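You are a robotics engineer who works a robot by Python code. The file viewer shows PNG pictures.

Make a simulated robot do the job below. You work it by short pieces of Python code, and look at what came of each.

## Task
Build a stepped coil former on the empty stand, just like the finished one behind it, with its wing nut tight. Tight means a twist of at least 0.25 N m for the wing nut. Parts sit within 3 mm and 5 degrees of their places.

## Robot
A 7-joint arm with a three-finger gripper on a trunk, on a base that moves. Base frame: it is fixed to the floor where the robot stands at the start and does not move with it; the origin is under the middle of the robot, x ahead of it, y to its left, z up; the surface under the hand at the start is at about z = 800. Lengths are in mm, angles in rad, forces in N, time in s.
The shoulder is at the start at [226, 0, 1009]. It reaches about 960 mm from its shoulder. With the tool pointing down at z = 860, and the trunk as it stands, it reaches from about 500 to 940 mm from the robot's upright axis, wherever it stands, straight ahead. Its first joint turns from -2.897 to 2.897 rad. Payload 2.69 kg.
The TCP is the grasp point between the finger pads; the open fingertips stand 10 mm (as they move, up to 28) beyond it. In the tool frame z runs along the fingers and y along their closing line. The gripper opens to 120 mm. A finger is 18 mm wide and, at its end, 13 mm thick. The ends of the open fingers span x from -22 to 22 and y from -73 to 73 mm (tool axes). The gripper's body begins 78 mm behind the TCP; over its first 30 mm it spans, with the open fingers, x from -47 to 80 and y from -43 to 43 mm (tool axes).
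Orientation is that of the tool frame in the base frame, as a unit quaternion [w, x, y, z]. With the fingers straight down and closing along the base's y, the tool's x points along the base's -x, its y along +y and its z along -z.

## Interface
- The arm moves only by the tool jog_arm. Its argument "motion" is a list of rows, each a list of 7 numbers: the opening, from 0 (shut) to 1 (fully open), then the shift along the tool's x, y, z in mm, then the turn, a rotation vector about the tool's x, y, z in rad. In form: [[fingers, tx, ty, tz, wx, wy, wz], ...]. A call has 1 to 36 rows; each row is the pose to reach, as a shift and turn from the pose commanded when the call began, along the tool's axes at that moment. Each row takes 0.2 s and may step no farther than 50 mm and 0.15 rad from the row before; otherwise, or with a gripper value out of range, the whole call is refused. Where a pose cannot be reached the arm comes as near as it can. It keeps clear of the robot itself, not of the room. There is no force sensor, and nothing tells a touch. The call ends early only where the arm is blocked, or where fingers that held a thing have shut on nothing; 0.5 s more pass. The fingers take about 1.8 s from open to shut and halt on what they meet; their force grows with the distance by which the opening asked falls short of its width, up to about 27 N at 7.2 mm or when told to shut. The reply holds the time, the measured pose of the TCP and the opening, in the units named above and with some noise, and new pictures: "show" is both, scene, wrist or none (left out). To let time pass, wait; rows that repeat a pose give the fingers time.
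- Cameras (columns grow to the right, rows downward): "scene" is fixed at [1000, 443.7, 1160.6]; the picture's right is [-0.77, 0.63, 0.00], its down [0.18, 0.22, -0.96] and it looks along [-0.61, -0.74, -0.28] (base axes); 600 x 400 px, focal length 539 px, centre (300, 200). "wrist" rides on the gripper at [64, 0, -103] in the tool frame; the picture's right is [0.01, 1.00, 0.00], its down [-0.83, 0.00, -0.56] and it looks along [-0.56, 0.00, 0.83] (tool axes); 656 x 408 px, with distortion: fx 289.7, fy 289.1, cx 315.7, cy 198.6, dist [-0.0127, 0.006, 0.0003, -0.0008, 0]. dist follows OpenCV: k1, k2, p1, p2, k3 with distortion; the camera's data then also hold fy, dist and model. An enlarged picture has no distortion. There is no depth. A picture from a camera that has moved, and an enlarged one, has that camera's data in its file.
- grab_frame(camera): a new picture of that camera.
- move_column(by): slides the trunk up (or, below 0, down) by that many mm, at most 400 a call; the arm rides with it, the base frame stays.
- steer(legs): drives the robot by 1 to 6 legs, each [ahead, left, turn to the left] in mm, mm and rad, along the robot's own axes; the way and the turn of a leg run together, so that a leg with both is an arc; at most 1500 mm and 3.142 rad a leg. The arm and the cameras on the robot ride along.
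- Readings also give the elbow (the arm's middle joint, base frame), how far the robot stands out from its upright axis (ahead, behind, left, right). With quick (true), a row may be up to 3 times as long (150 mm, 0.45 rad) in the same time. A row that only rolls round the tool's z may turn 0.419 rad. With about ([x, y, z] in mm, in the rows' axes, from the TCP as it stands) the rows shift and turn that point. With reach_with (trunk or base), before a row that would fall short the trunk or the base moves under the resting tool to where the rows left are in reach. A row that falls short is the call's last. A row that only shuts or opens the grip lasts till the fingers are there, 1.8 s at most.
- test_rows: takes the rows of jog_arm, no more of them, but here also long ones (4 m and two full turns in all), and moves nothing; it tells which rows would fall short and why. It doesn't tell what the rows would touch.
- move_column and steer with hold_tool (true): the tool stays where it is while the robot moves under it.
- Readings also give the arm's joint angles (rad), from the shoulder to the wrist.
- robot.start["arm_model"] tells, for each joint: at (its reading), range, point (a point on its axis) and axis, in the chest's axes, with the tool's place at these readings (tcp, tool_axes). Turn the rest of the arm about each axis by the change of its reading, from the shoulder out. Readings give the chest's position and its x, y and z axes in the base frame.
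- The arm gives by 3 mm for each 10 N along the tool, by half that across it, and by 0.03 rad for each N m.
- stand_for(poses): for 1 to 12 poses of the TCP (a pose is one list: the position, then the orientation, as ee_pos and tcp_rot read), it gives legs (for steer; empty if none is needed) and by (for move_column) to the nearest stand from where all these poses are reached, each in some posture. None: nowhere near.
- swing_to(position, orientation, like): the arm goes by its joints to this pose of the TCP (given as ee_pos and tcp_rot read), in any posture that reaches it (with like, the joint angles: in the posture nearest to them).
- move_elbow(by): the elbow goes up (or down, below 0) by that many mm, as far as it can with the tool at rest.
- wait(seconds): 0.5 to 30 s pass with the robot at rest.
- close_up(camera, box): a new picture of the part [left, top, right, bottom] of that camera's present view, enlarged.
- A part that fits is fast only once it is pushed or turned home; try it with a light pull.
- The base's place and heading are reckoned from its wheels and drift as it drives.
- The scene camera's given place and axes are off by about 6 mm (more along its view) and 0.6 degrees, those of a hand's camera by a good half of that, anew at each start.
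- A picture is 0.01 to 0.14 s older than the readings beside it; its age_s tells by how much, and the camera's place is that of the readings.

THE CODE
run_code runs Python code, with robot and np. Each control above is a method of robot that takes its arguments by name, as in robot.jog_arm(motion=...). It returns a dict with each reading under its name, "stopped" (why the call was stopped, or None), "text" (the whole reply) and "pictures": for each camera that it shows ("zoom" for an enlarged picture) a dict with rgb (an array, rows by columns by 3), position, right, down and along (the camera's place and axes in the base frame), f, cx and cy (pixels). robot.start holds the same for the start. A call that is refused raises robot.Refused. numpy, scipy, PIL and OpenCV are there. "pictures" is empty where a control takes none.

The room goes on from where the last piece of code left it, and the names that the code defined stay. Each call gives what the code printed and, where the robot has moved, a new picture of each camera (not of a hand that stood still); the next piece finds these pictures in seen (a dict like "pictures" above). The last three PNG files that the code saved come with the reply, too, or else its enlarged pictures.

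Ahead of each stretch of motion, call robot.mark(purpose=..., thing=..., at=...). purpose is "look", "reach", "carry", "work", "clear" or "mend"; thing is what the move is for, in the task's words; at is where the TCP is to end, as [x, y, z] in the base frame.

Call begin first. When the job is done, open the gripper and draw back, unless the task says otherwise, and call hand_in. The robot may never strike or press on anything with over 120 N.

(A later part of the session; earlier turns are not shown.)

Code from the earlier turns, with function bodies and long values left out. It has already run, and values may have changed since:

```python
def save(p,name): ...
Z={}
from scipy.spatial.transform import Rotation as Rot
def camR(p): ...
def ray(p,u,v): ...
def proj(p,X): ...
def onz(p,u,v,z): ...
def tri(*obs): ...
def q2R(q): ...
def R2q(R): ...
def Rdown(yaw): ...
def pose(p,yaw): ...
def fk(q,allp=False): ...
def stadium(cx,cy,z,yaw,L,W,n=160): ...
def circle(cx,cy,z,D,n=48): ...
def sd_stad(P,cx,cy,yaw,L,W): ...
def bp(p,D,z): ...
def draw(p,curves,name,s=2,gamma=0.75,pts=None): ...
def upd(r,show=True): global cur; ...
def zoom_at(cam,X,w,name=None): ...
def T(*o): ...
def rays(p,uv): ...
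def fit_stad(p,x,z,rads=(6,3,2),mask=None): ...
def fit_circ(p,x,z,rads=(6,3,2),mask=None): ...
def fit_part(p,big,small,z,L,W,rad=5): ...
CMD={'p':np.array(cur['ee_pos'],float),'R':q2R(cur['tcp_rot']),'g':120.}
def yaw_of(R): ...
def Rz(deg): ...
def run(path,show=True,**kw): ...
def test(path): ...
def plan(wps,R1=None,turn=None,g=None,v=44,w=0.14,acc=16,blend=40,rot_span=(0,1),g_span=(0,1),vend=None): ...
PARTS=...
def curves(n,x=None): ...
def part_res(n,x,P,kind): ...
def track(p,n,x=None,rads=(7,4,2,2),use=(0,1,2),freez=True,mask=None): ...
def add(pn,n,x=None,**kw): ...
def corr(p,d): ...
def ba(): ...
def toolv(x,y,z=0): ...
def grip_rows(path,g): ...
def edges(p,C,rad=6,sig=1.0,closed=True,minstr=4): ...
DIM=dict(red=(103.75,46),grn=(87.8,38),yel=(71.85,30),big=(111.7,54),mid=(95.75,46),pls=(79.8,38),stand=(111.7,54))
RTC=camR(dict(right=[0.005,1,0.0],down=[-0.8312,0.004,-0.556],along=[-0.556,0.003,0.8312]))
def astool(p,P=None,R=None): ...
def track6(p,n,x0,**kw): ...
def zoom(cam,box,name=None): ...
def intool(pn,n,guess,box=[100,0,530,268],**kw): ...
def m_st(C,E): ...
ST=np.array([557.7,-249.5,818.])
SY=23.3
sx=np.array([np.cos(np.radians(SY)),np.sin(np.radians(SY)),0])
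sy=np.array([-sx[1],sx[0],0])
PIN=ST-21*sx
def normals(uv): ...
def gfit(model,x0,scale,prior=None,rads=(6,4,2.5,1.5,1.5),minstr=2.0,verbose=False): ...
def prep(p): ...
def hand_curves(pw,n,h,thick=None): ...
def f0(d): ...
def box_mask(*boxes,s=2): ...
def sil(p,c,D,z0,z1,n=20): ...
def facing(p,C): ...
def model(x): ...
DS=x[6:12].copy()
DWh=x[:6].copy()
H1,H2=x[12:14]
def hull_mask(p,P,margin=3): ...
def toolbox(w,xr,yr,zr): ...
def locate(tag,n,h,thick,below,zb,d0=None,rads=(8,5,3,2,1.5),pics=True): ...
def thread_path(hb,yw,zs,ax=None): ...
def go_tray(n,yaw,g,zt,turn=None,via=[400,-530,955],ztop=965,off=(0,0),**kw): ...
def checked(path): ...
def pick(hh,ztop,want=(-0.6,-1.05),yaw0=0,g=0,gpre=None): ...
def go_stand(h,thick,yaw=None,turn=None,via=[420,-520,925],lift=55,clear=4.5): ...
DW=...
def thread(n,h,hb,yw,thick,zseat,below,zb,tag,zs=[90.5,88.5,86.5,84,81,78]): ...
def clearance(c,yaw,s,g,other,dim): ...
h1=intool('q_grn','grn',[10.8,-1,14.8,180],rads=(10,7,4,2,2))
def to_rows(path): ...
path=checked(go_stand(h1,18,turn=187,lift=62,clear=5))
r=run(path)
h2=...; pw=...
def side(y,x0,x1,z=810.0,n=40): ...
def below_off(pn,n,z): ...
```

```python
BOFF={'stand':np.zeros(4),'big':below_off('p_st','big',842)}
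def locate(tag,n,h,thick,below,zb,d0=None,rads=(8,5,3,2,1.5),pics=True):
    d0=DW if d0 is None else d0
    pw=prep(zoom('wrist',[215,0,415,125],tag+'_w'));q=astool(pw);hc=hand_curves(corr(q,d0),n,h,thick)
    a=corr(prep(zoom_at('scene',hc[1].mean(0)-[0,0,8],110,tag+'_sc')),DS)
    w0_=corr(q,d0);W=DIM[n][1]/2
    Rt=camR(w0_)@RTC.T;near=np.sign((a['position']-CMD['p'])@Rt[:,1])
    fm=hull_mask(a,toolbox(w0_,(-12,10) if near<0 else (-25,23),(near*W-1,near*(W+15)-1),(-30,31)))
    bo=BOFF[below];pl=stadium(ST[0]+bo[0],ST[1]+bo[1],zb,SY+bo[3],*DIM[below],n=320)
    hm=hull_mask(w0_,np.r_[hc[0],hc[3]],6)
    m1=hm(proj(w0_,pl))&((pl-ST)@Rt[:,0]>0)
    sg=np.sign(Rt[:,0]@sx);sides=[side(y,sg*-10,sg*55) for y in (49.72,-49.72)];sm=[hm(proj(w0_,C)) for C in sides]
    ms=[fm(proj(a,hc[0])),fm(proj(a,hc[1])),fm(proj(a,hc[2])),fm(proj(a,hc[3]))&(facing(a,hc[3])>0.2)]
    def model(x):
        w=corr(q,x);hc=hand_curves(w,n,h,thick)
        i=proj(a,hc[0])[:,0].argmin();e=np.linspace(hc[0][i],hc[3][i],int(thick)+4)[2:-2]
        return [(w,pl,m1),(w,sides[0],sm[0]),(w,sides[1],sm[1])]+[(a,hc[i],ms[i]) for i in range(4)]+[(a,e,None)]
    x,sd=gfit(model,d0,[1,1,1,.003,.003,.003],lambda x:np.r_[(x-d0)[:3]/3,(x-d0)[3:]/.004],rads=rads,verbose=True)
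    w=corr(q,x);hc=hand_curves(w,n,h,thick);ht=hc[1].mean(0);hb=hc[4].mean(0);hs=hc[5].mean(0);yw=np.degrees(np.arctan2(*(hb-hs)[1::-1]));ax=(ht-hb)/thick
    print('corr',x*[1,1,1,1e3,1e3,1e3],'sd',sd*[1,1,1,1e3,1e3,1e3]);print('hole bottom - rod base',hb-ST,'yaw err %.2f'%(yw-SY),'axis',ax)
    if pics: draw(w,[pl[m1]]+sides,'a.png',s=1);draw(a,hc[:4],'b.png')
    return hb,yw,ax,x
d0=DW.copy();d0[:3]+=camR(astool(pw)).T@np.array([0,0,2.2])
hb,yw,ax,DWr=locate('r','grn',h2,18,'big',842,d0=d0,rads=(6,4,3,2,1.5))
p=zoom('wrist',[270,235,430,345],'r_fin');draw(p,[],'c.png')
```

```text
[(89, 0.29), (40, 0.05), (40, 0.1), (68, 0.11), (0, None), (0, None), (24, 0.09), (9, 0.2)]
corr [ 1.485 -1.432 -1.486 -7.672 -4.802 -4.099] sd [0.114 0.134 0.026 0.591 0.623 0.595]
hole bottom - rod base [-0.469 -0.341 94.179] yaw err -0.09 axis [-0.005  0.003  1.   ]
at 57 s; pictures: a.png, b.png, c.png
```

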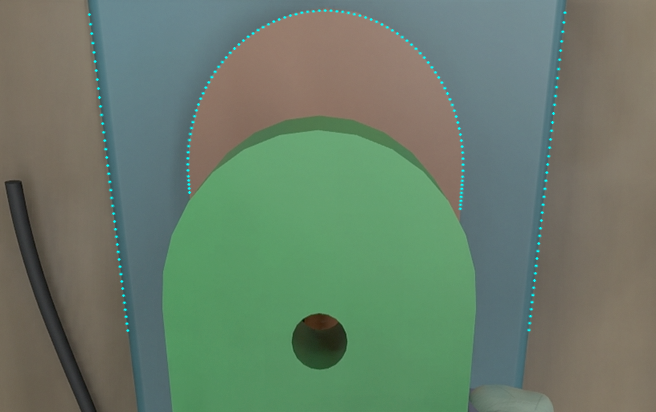

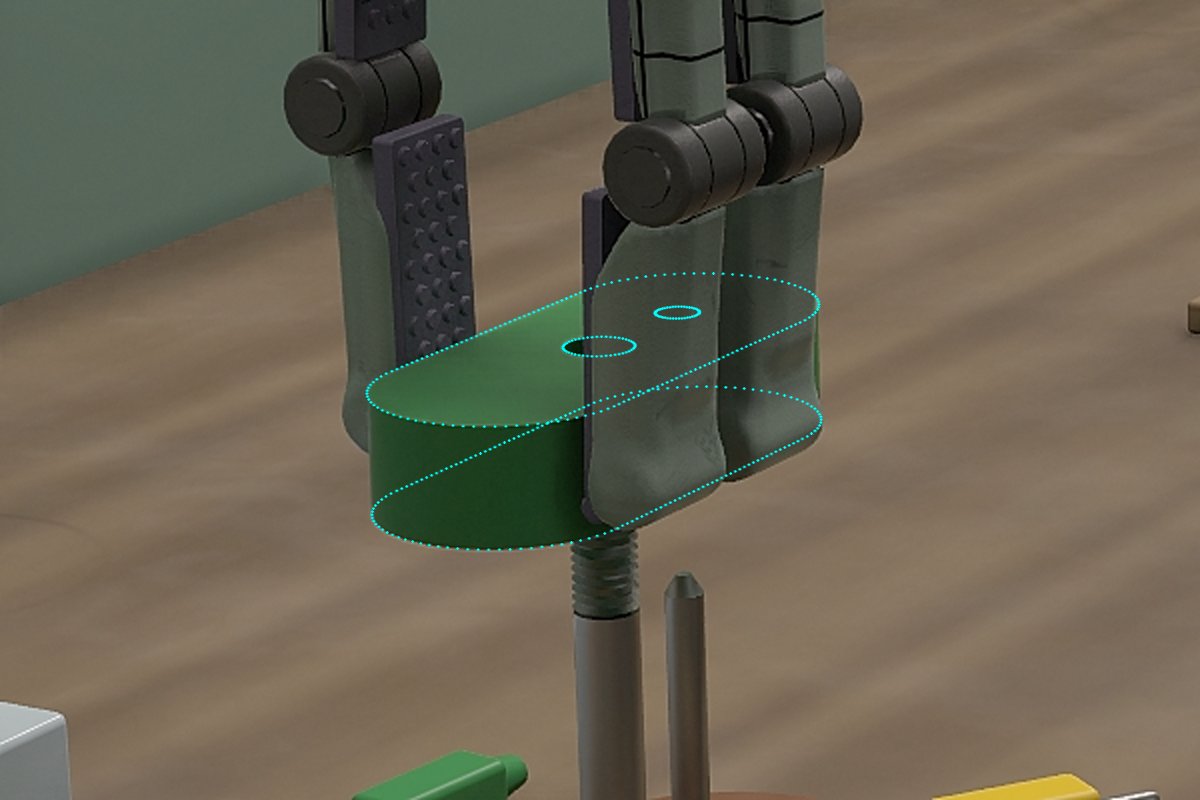

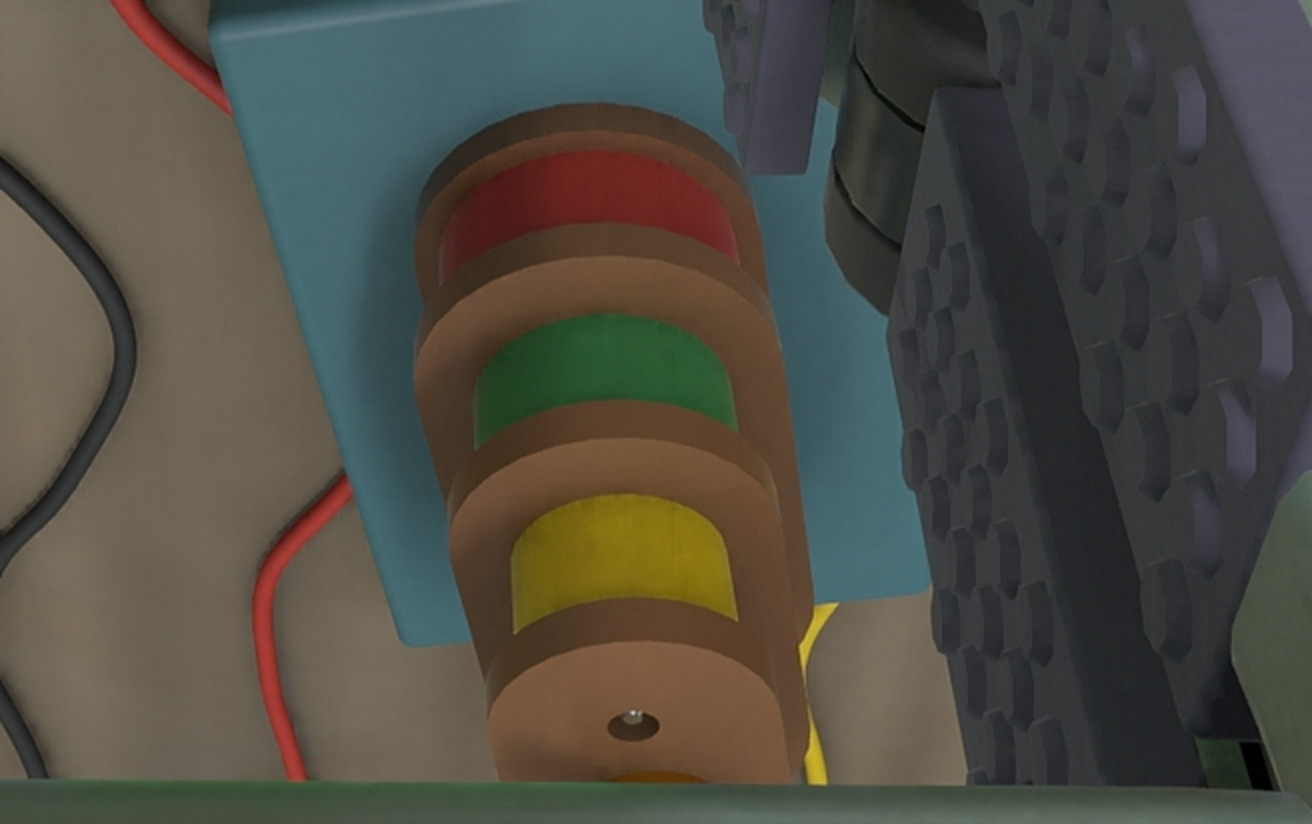

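```python
_tp=thread_path
def thread_path(hb,yw,zs,ax=None):
    return _tp(hb,SY if abs(yw-SY)<0.4 else yw,zs,ax)
DWf=DW.copy();DW=DWr.copy()
hb,h3=thread('grn',h2,hb,yw,18,24,'big',842,'s',zs=[92,90,88,86,83.5,81,78])
```

```text
t 59.0 pos [567.8, -244.4, 928.6] yaw -157.04 z [ 0.001 -0.004 -1.   ] gap 38.2 q [-1.417, 1.857, 1.379, 1.838, -1.901, -1.669, -1.571] elbow [396.6, 69.4, 1113.8] chest [39.9, -61.6, 1008.3] stopped None
s_h grn in tool xyz,yaw(ccw),tilt [ 10.532  -1.11   14.887 180.374  -0.247  -6.428] res 0.070
[(95, 0.3), (40, 0.05), (40, 0.04), (67, 0.07), (0, None), (0, None), (24, 0.05), (11, 0.12)]
corr [ 2.574 -1.096 -0.719 -1.244 -6.975 -6.368] sd [0.102 0.119 0.025 0.57  0.584 0.525]
hole bottom - rod base [-0.461  0.547 77.213] yaw err -0.06 axis [0.001 0.01  1.   ]
t 61.3 pos [568.8, -245.3, 876.1] yaw -157.04 z [ 0.001 -0.004 -1.   ] gap 38.2 q [-1.417, 1.796, 1.466, 1.887, -1.819, -1.595, -1.59] elbow [400.5, 77.7, 1092.4] chest [39.8, -61.6, 1008.5] stopped None
s_h2 grn in tool xyz,yaw(ccw),tilt [ 10.543  -1.115  14.883 180.369  -2.637  -6.826] res 0.077
[(135, 0.24), (32, 0.08), (31, 0.12), (67, 0.1), (0, None), (0, None), (24, 0.12), (6, 0.15)]
corr [ 1.959 -0.756 -0.783 -1.564 -6.76  -6.234] sd [0.068 0.1   0.021 0.646 0.514 0.542]
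hole bottom - rod base [ 0.325 -0.227 24.263] yaw err -0.06 axis [0.002 0.008 1.   ]
above seat 0.26276978030682585
at 61 s; pictures: scene, wrist, a.png, b.png
```

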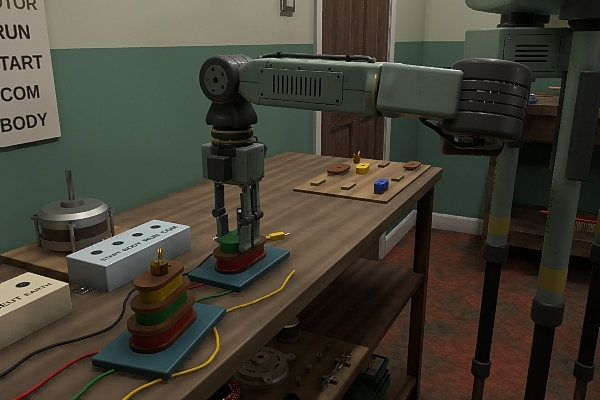

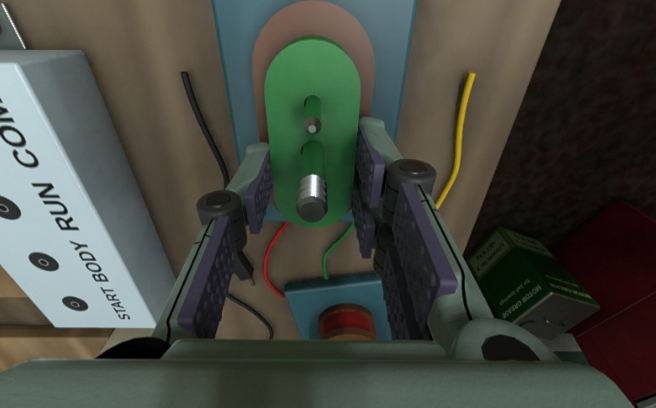

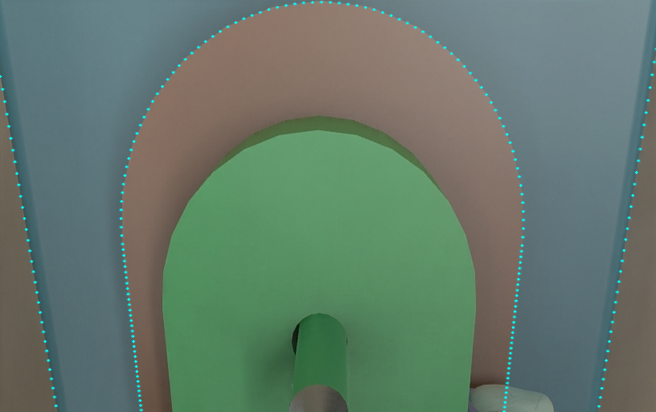

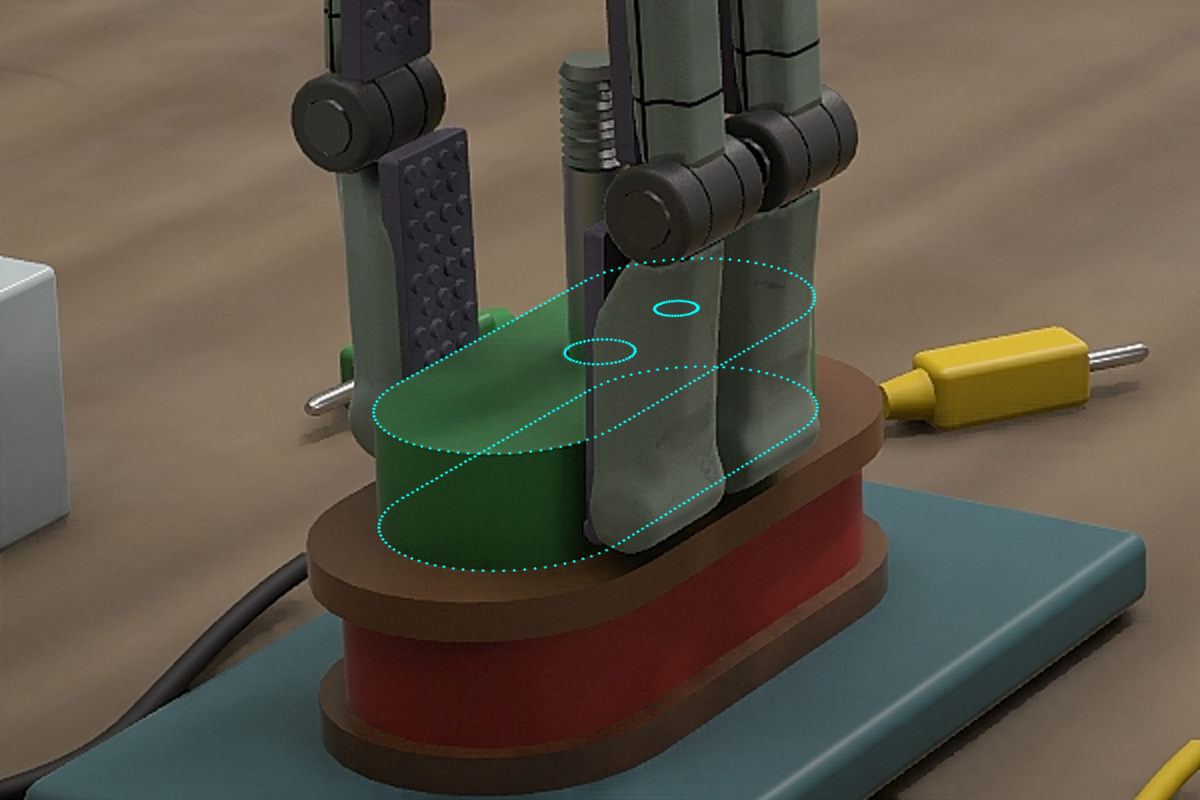

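```python
robot.mark(purpose='clear',thing='green block',at=[568,-245,960])
run([(CMD['p']+[0,0,-0.2],CMD['R'],56)],show=False)
PARTS['mid']=[-8.2,-612.8,819.5,23.3]
path=checked(go_tray('mid',23.3,56,42,turn=-180))
robot.mark(purpose='reach',thing='middle plate',at=[-8,-613,837])
run(path)
hh=intool('t_mid','mid',[-0.6,-1,42,0],rads=(12,7,4,2,2))
p=zoom_at('scene',ST+[0,0,30],110,'t_st');BOFF['grn']=below_off('t_st','grn',860);print(BOFF['grn']);draw(corr(p,DS),curves('grn',[*ST[:2],860,SY]),'a.png',s=1)
draw(astool(Z['t_mid'],np.zeros(3),Rdown(0)),curves('mid',[hh[0],-hh[1],-hh[2],hh[3]]),'c.png',s=1)
```

```text
31 every row is in reach
t 68.6 pos [-7.8, -612.7, 859.2] yaw 23.43 z [ 0.    -0.002 -1.   ] gap 56.6 q [0.213, 1.723, 1.47, 1.773, -1.737, -1.639, 0.028] elbow [303.9, -429.8, 1067.8] chest [39.8, -61.6, 1008.6] stopped None
t_mid mid in tool xyz,yaw(ccw),tilt [-2.432 -0.437 40.724  0.029  2.023  3.323] res 0.059
[ 0.407 -0.119  0.012 -0.07 ]
at 69 s; pictures: scene, wrist, a.png, c.png
```

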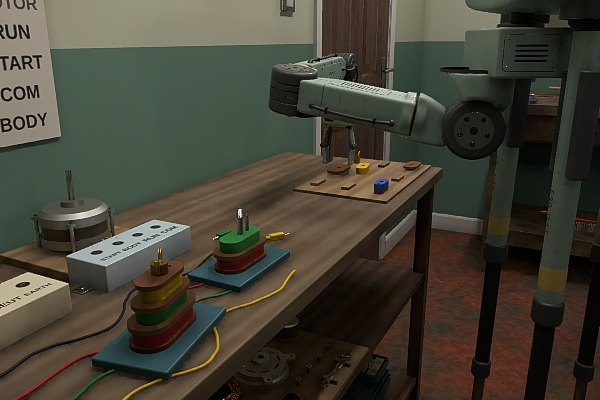

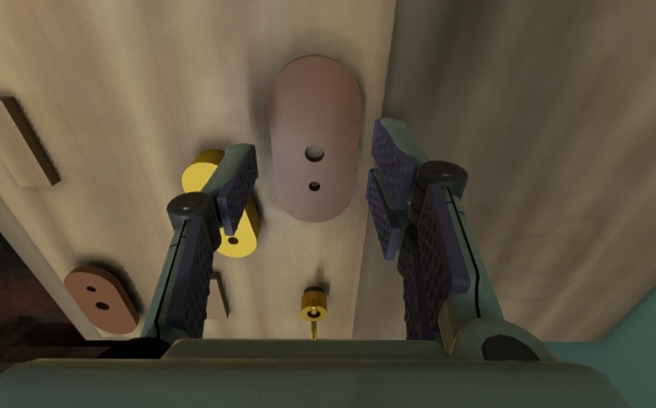

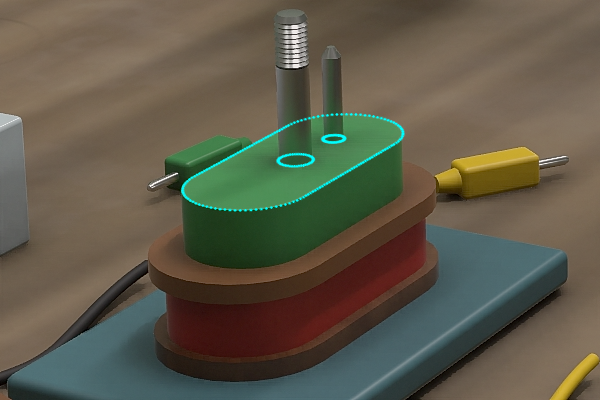

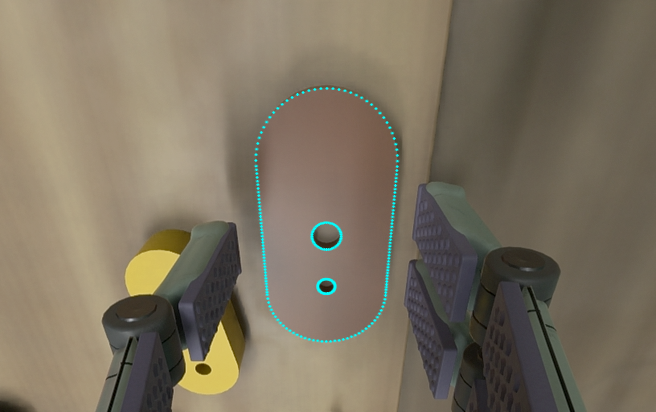

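```python
zoom('wrist',[260,275,370,345],'t_nut')
pick(hh,18.5)
h1=intool('u_mid','mid',[-0.6,-1,18.5,0],rads=(10,7,4,2,2))
assert abs(cur['finger_gap']-46)<1.5 and abs(h1[2]-18.5)<1.5 and abs(h1[4])<20 and abs(h1[5])<20
path=checked(go_stand(h1,6,via=[400,-540,925]))
robot.mark(purpose='carry',thing='middle plate',at=[557.5,-249.3,884])
r=run(path)
if not r['stopped']:
    h2=intool('v_mid','mid',h1);DW=DWf.copy()
    hb,yw,ax,DW=locate('v','mid',h2,6,'big',842,rads=(7,5,3,2,1.5))
```

```text
t 70.8 pos [-8.4, -615.4, 839.6] yaw 23.43 z [-0.001 -0.004 -1.   ] gap 46.0 q [0.218, 1.689, 1.499, 1.777, -1.7, -1.616, 0.026] elbow [301.7, -433.2, 1055.2] chest [39.9, -61.6, 1008.6] stopped None
u_mid mid in tool xyz,yaw(ccw),tilt [ 0.004 -1.061 19.241 -0.007 -1.788  0.248] res 0.079
25 every row is in reach
t 76.1 pos [557.2, -250.5, 934.9] yaw 23.43 z [-0.001 -0.004 -1.   ] gap 46.0 q [-1.395, 1.784, 1.302, 1.862, -1.857, -1.758, 1.504] elbow [406.0, 68.8, 1094.7] chest [40.0, -61.6, 1008.5] stopped None
v_mid mid in tool xyz,yaw(ccw),tilt [-0.003 -1.055 19.271 -0.012  0.35   1.007] res 0.078
[(84, 0.39), (40, 0.25), (40, 0.06), (102, 0.16), (48, 0.13), (30, 0.11), (40, 0.1), (5, 0.46)]
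corr [ 0.864 -1.32   0.495 -1.724  0.807 -3.796] sd [0.089 0.09  0.047 0.506 0.536 0.702]
hole bottom - rod base [-0.273  0.34  91.774] yaw err 0.10 axis [ 0.003 -0.001  1.   ]
at 76 s; pictures: scene, wrist, a.png, b.png
```

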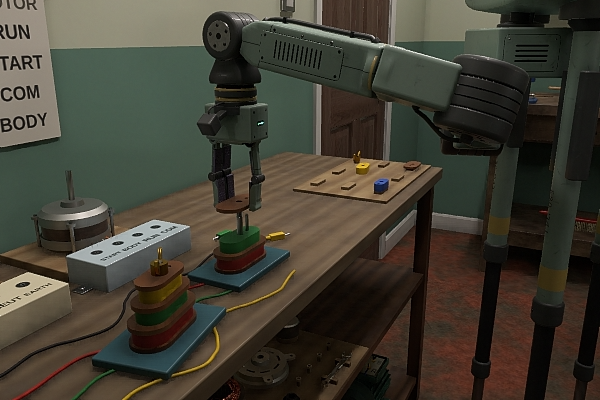

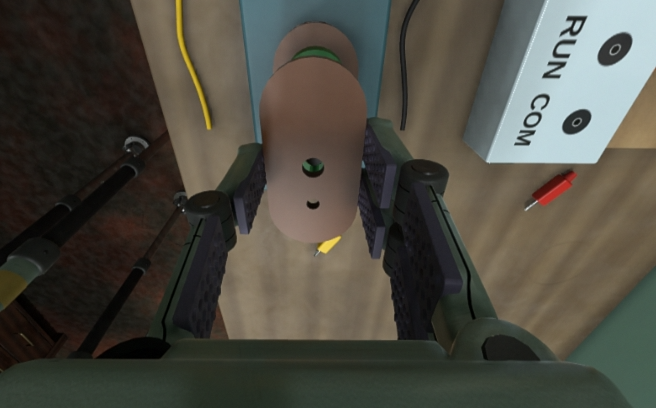

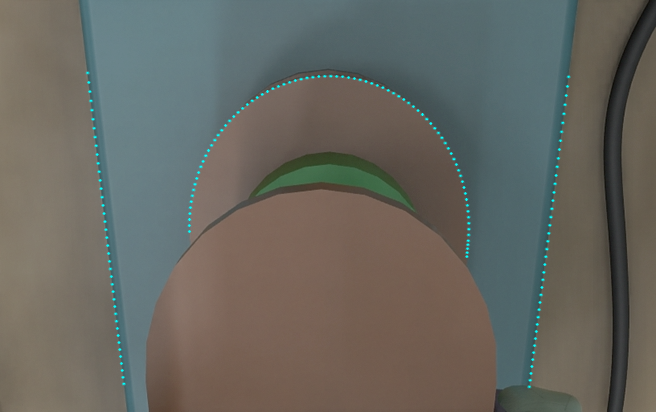

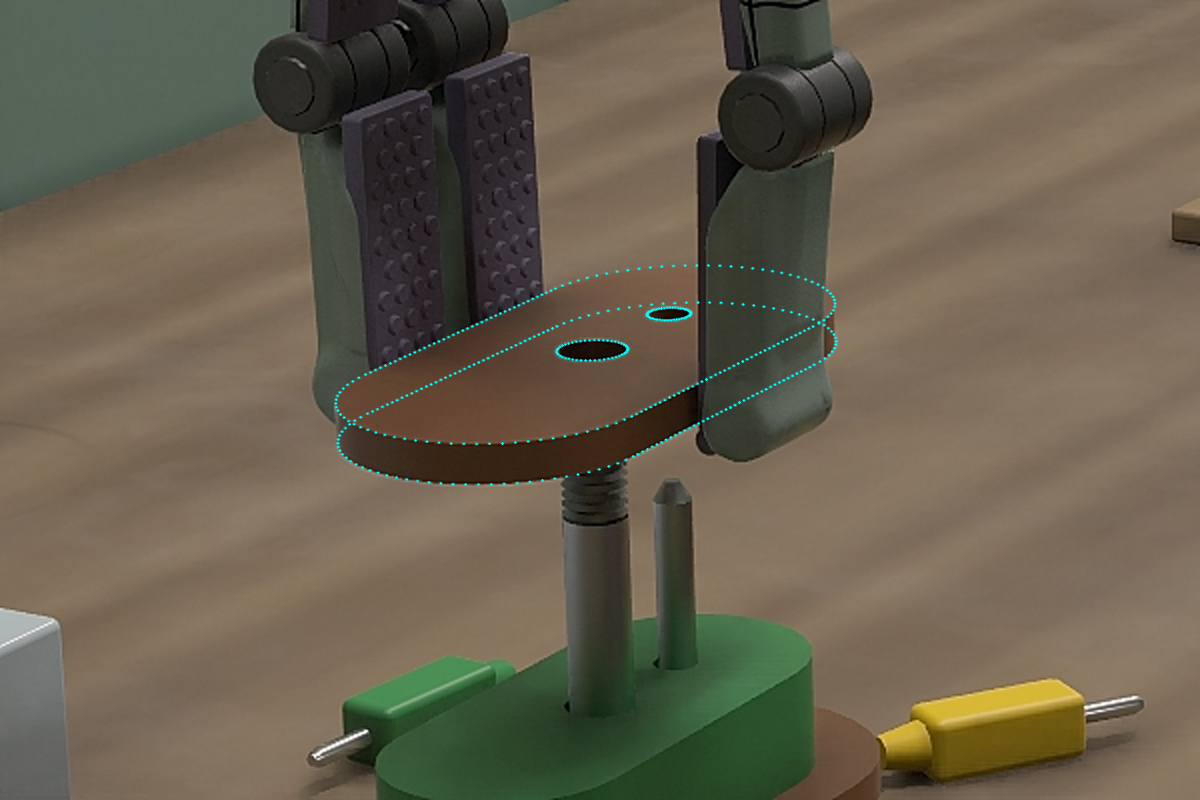

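```python
hb[:2]=ST[:2]+0.6*(hb[:2]-ST[:2])
hb,h3=thread('mid',h2,hb,yw,6,42,'big',842,'w')
```

```text
t 77.7 pos [556.5, -249.9, 922.3] yaw 23.43 z [-0.001 -0.004 -1.   ] gap 46.0 q [-1.398, 1.763, 1.319, 1.881, -1.834, -1.744, 1.497] elbow [408.6, 72.2, 1084.3] chest [39.9, -61.6, 1008.5] stopped None
w_h mid in tool xyz,yaw(ccw),tilt [ 0.01  -1.065 19.347 -0.007 -1.97   3.379] res 0.075
[(82, 0.47), (40, 0.39), (37, 0.06), (102, 0.16), (36, 0.45), (32, 0.1), (40, 0.14), (5, 0.22)]
corr [ 0.594  0.023  0.315  1.781  0.461 -4.94 ] sd [0.092 0.091 0.045 0.537 0.567 0.721]
hole bottom - rod base [-0.766  0.219 78.596] yaw err 0.15 axis [0.002 0.    1.   ]
t 79.3 pos [556.8, -251.1, 886.3] yaw 23.43 z [-0.001 -0.004 -1.   ] gap 46.0 q [-1.405, 1.724, 1.382, 1.913, -1.778, -1.693, 1.492] elbow [408.4, 76.9, 1068.0] chest [39.9, -61.6, 1008.1] stopped None
w_h2 mid in tool xyz,yaw(ccw),tilt [ 0.008 -1.072 19.339 -0.025 -3.002  2.883] res 0.079
[(88, 0.4), (33, 0.47), (31, 0.07), (92, 0.16), (31, 0.11), (22, 0.15), (40, 0.15), (5, 0.57)]
corr [ 0.846 -0.278 -0.203  2.223  1.67  -4.118] sd [0.085 0.103 0.039 0.718 0.642 0.76 ]
hole bottom - rod base [ 0.493 -0.1   42.24 ] yaw err 0.13 axis [-0.     0.002  1.   ]
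above seat 0.2402942549197178
at 79 s; pictures: scene, wrist, a.png, b.png
```

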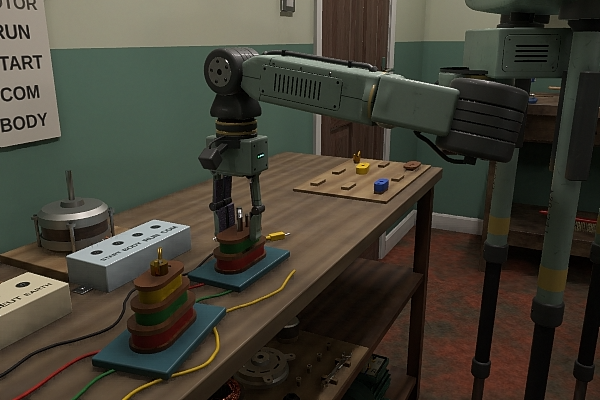

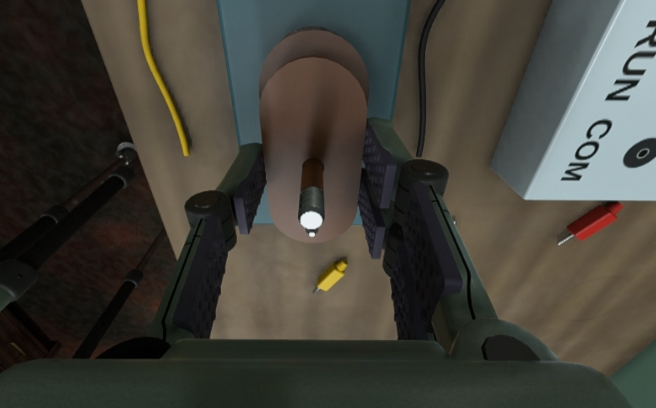

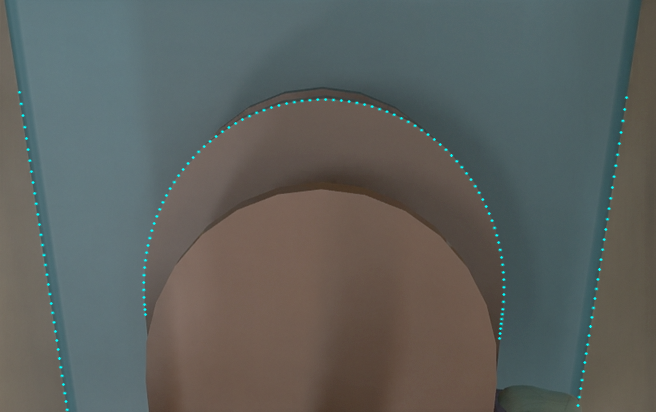

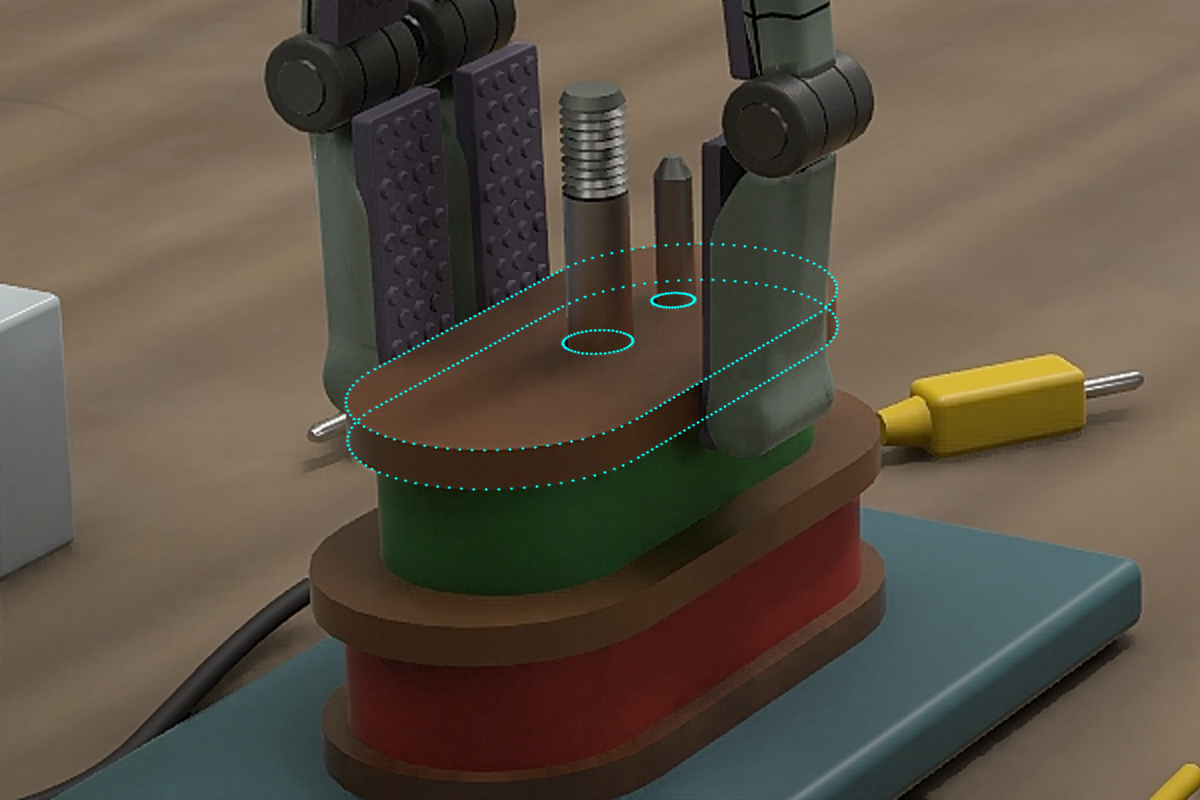

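```python
robot.mark(purpose='clear',thing='middle plate',at=[557.5,-249.5,960])
run([(CMD['p']+[0,0,-0.2],CMD['R'],56)],show=False)
PARTS['yel']=[-67.0,-577.5,823.6,33.45]
path=go_tray('yel',33.45,44,42)
path=checked([(p,R,56 if i<4 else max(44,56-1.5*(i-3))) for i,(p,R,g) in enumerate(path)])
robot.mark(purpose='reach',thing='yellow block',at=[-66,-578,839])
run(path)
hh=intool('x_yel','yel',[-0.6,-1,42,0],rads=(12,7,4,2,2))
p=zoom_at('scene',ST+[0,0,30],110,'x_st');BOFF['mid']=below_off('x_st','mid',866);print(BOFF['mid']);draw(corr(p,DS),curves('mid',[*ST[:2],866,SY]),'a.png',s=1)
draw(astool(Z['x_yel'],np.zeros(3),Rdown(0)),curves('yel',[hh[0],-hh[1],-hh[2],hh[3]]),'c.png',s=1)
```

```text
23 every row is in reach
t 85.1 pos [-64.9, -579.6, 865.9] yaw 33.46 z [-0.001  0.002 -1.   ] gap 43.0 q [0.309, 1.864, 1.557, 1.822, -1.861, -1.51, -0.272] elbow [267.4, -435.9, 1111.5] chest [39.9, -61.6, 1007.7] stopped None
x_yel yel in tool xyz,yaw(ccw),tilt [-0.834 -1.366 40.368  0.065 -8.902 -7.244] res 0.040
[ 0.562  0.091 -0.035  0.126]
at 85 s; pictures: scene, wrist, a.png, c.png
```

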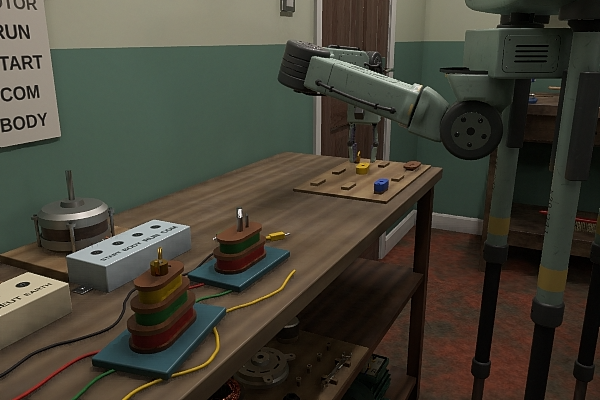

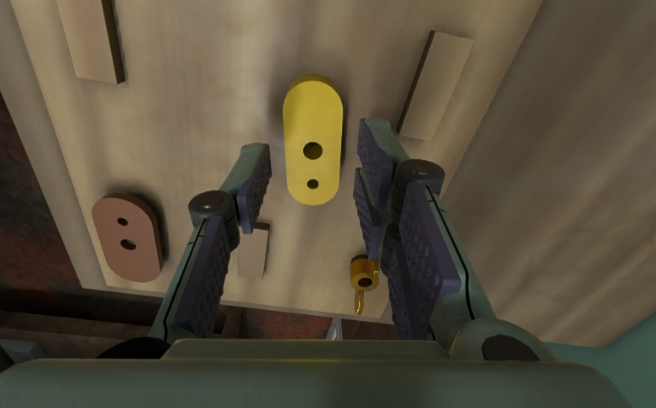

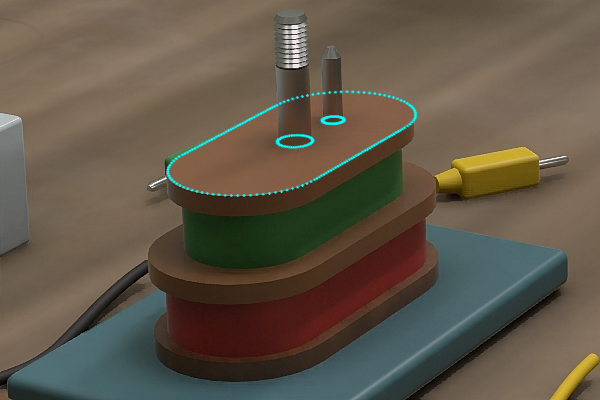

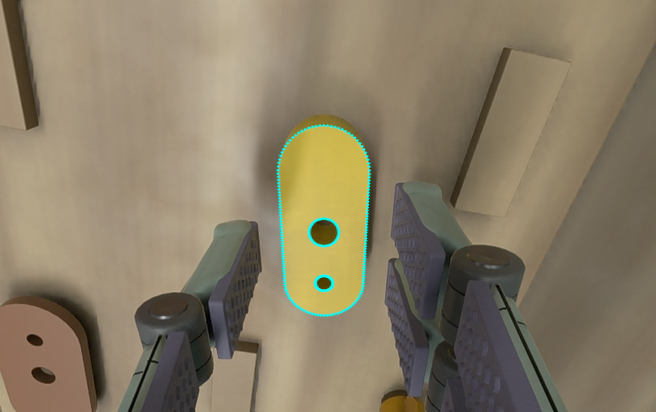

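```python
zoom('wrist',[305,248,420,320],'x_nut')
pick(hh,15.2)
h1=intool('y_yel','yel',[-0.6,-1,15.2,0],rads=(10,7,4,2,2))
assert abs(cur['finger_gap']-30)<1.5 and abs(h1[2]-15.2)<1.6 and abs(h1[4])<20 and abs(h1[5])<20
path=checked(go_stand(h1,18,via=[400,-540,925],lift=60))
robot.mark(purpose='carry',thing='yellow block',at=[557.5,-249.3,899])
r=run(path)
if not r['stopped']:
    h2=intool('z_yel','yel',h1,box=[170,50,470,240])
    hb,yw,ax,DW=locate('z','yel',h2,18,'big',842,rads=(7,5,3,2,1.5))
```

```text
t 87.1 pos [-65.8, -579.3, 841.5] yaw 33.46 z [-0.002  0.001 -1.   ] gap 29.9 q [0.312, 1.827, 1.59, 1.838, -1.819, -1.484, -0.286] elbow [266.3, -440.7, 1096.3] chest [39.9, -61.6, 1007.7] stopped None
y_yel yel in tool xyz,yaw(ccw),tilt [-0.911 -1.109 16.6    0.015 -9.26  -5.003] res 0.050
26 every row is in reach
t 92.7 pos [558.9, -249.5, 944.8] yaw 23.18 z [ 0.  0. -1.] gap 29.9 q [-1.398, 1.815, 1.304, 1.845, -1.885, -1.751, 1.522] elbow [404.8, 67.6, 1107.2] chest [39.9, -61.6, 1008.6] stopped None
z_yel yel in tool xyz,yaw(ccw),tilt [-0.894 -1.119 16.65  -0.031 -8.068 -3.886] res 0.044
[(161, 0.16), (40, 0.06), (40, 0.11), (95, 0.08), (48, 0.16), (0, None), (45, 0.08), (18, 0.52)]
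corr [ 0.874 -2.678 -0.641 -6.014 -0.094  0.195] sd [0.095 0.114 0.057 0.617 0.523 0.601]
hole bottom - rod base [ 0.912  0.764 92.227] yaw err -0.16 axis [-0.001  0.008  1.   ]
at 93 s; pictures: scene, wrist, a.png, b.png
```

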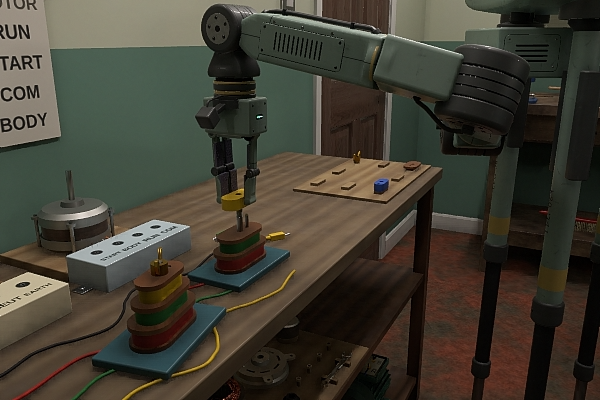

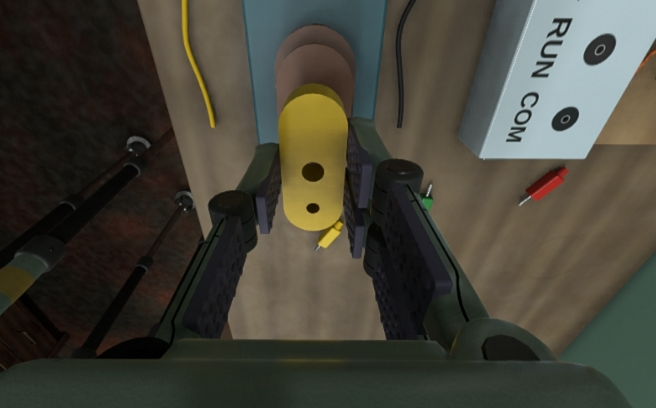

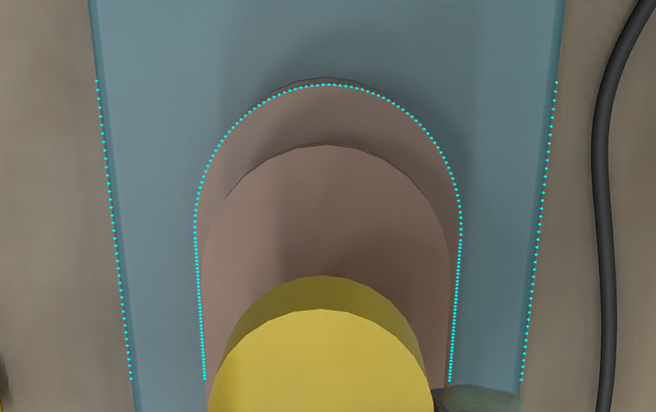

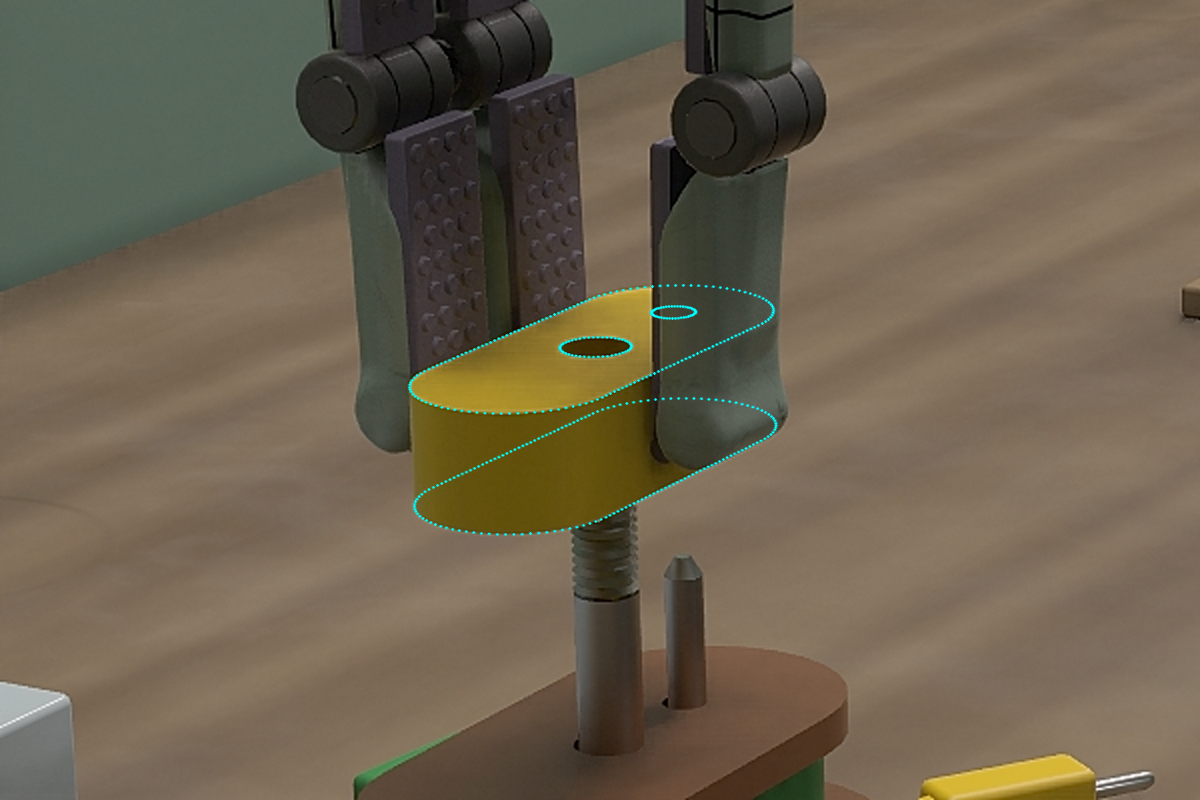

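```python
hb[:2]=ST[:2]+0.7*(hb[:2]-ST[:2])
hb,h3=thread('yel',h2,hb,yw,18,48,'big',842,'A',zs=[91,89,87,84.5,81.5,78])
```

```text
t 94.2 pos [557.5, -249.3, 929.7] yaw 23.18 z [ 0.  0. -1.] gap 29.9 q [-1.401, 1.792, 1.319, 1.866, -1.861, -1.737, 1.511] elbow [406.1, 71.7, 1098.9] chest [39.9, -61.6, 1008.6] stopped None
A_h yel in tool xyz,yaw(ccw),tilt [-0.908 -1.101 16.615 -0.025 -8.876 -3.758] res 0.046
[(158, 0.13), (40, 0.06), (40, 0.19), (95, 0.08), (48, 0.16), (0, None), (45, 0.08), (18, 0.34)]
corr [ 0.22  -2.237 -0.27  -5.347 -0.18   0.332] sd [0.089 0.113 0.052 0.644 0.516 0.594]
hole bottom - rod base [-0.433  0.61  77.927] yaw err -0.16 axis [-0.002  0.009  1.   ]
t 95.7 pos [557.7, -250.9, 900.9] yaw 23.32 z [-0.002 -0.002 -1.   ] gap 29.9 q [-1.405, 1.761, 1.372, 1.897, -1.819, -1.693, 1.504] elbow [407.8, 72.7, 1085.9] chest [39.9, -61.6, 1008.6] stopped None
A_h2 yel in tool xyz,yaw(ccw),tilt [-0.888 -1.096 16.528  0.017 -5.372 -4.666] res 0.044
[(116, 0.25), (36, 0.41), (36, 0.27), (90, 0.08), (29, 0.45), (0, None), (45, 0.13), (17, 0.31)]
corr [ 0.653 -2.089 -0.228 -6.342  0.199  0.965] sd [0.094 0.142 0.057 0.928 0.672 0.88 ]
hole bottom - rod base [-0.178 -0.324 48.199] yaw err -0.14 axis [-0.001  0.006  1.   ]
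above seat 0.199232582670561
at 96 s; pictures: scene, wrist, a.png, b.png
```

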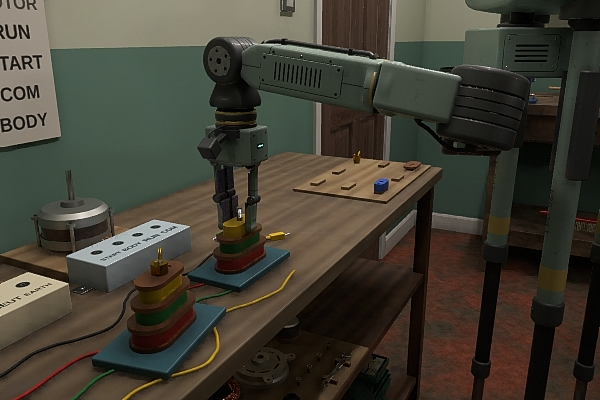

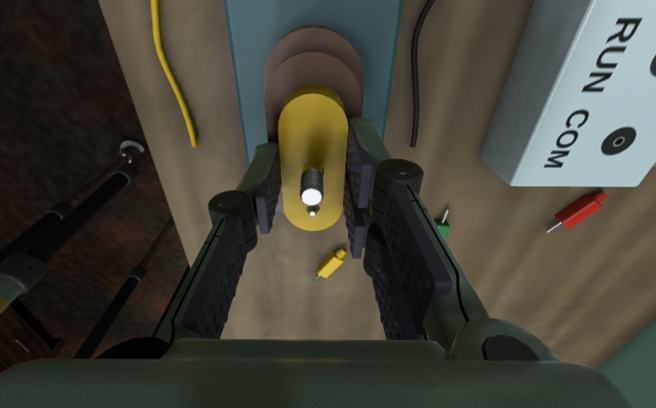

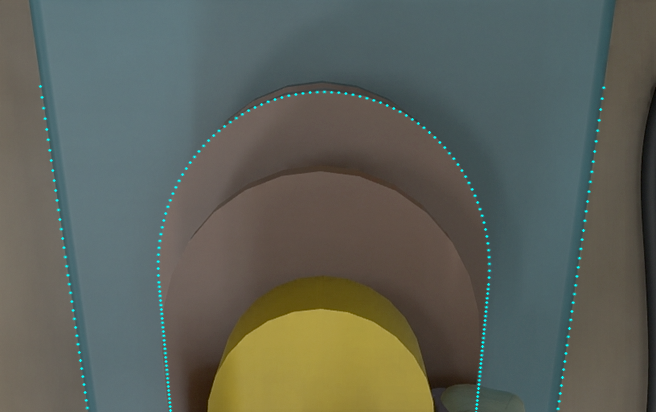

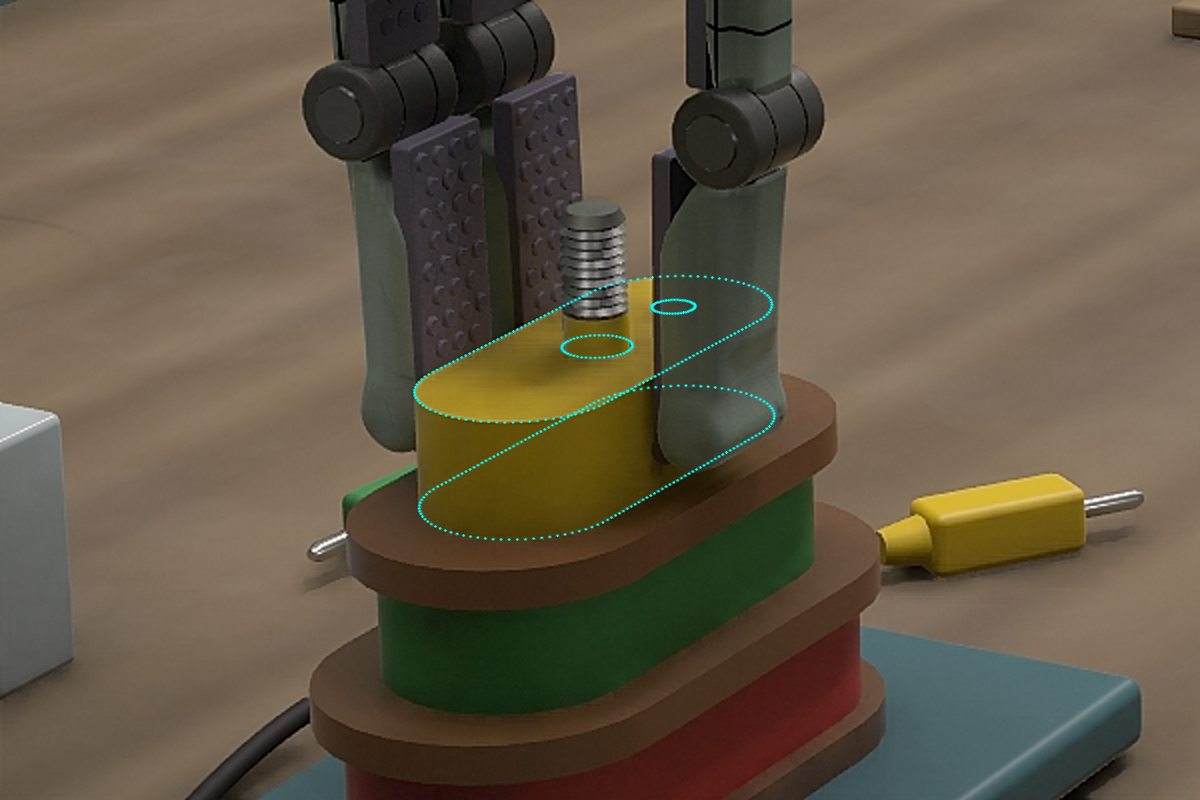

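```python
robot.mark(purpose='clear',thing='yellow block',at=[557.5,-249.5,960])
run([(CMD['p']+[0,0,-0.2],CMD['R'],52)],show=False)
PARTS['pls']=[-199.6,-510.6,819.5,203.35]
path=checked(go_tray('pls',23.35,52,42,via=[400,-545,955]))
robot.mark(purpose='reach',thing='small plate',at=[-199,-511,838])
run(path)
hh=intool('B_pls','pls',[-0.6,-1,42,180],rads=(12,7,4,2,2))
p=zoom_at('scene',ST+[0,0,30],110,'B_st');BOFF['yel']=below_off('B_st','yel',884);print(BOFF['yel']);draw(corr(p,DS),curves('yel',[*ST[:2],884,SY]),'a.png',s=1)
draw(astool(Z['B_pls'],np.zeros(3),Rdown(0)),curves('pls',[hh[0],-hh[1],-hh[2],hh[3]]),'c.png',s=1)
```

```text
26 every row is in reach
t 102.1 pos [-199.1, -513.0, 862.6] yaw 23.32 z [ 0.    -0.002 -1.   ] gap 51.7 q [0.634, 1.852, 1.564, 1.787, -1.845, -1.518, -0.386] elbow [158.8, -469.2, 1107.8] chest [39.9, -61.6, 1008.2] stopped None
B_pls pls in tool xyz,yaw(ccw),tilt [ -1.165  -1.813  42.705 180.133   2.856   1.382] res 0.067
[-0.099 -0.127  0.044 -0.138]
at 102 s; pictures: scene, wrist, a.png, c.png
```

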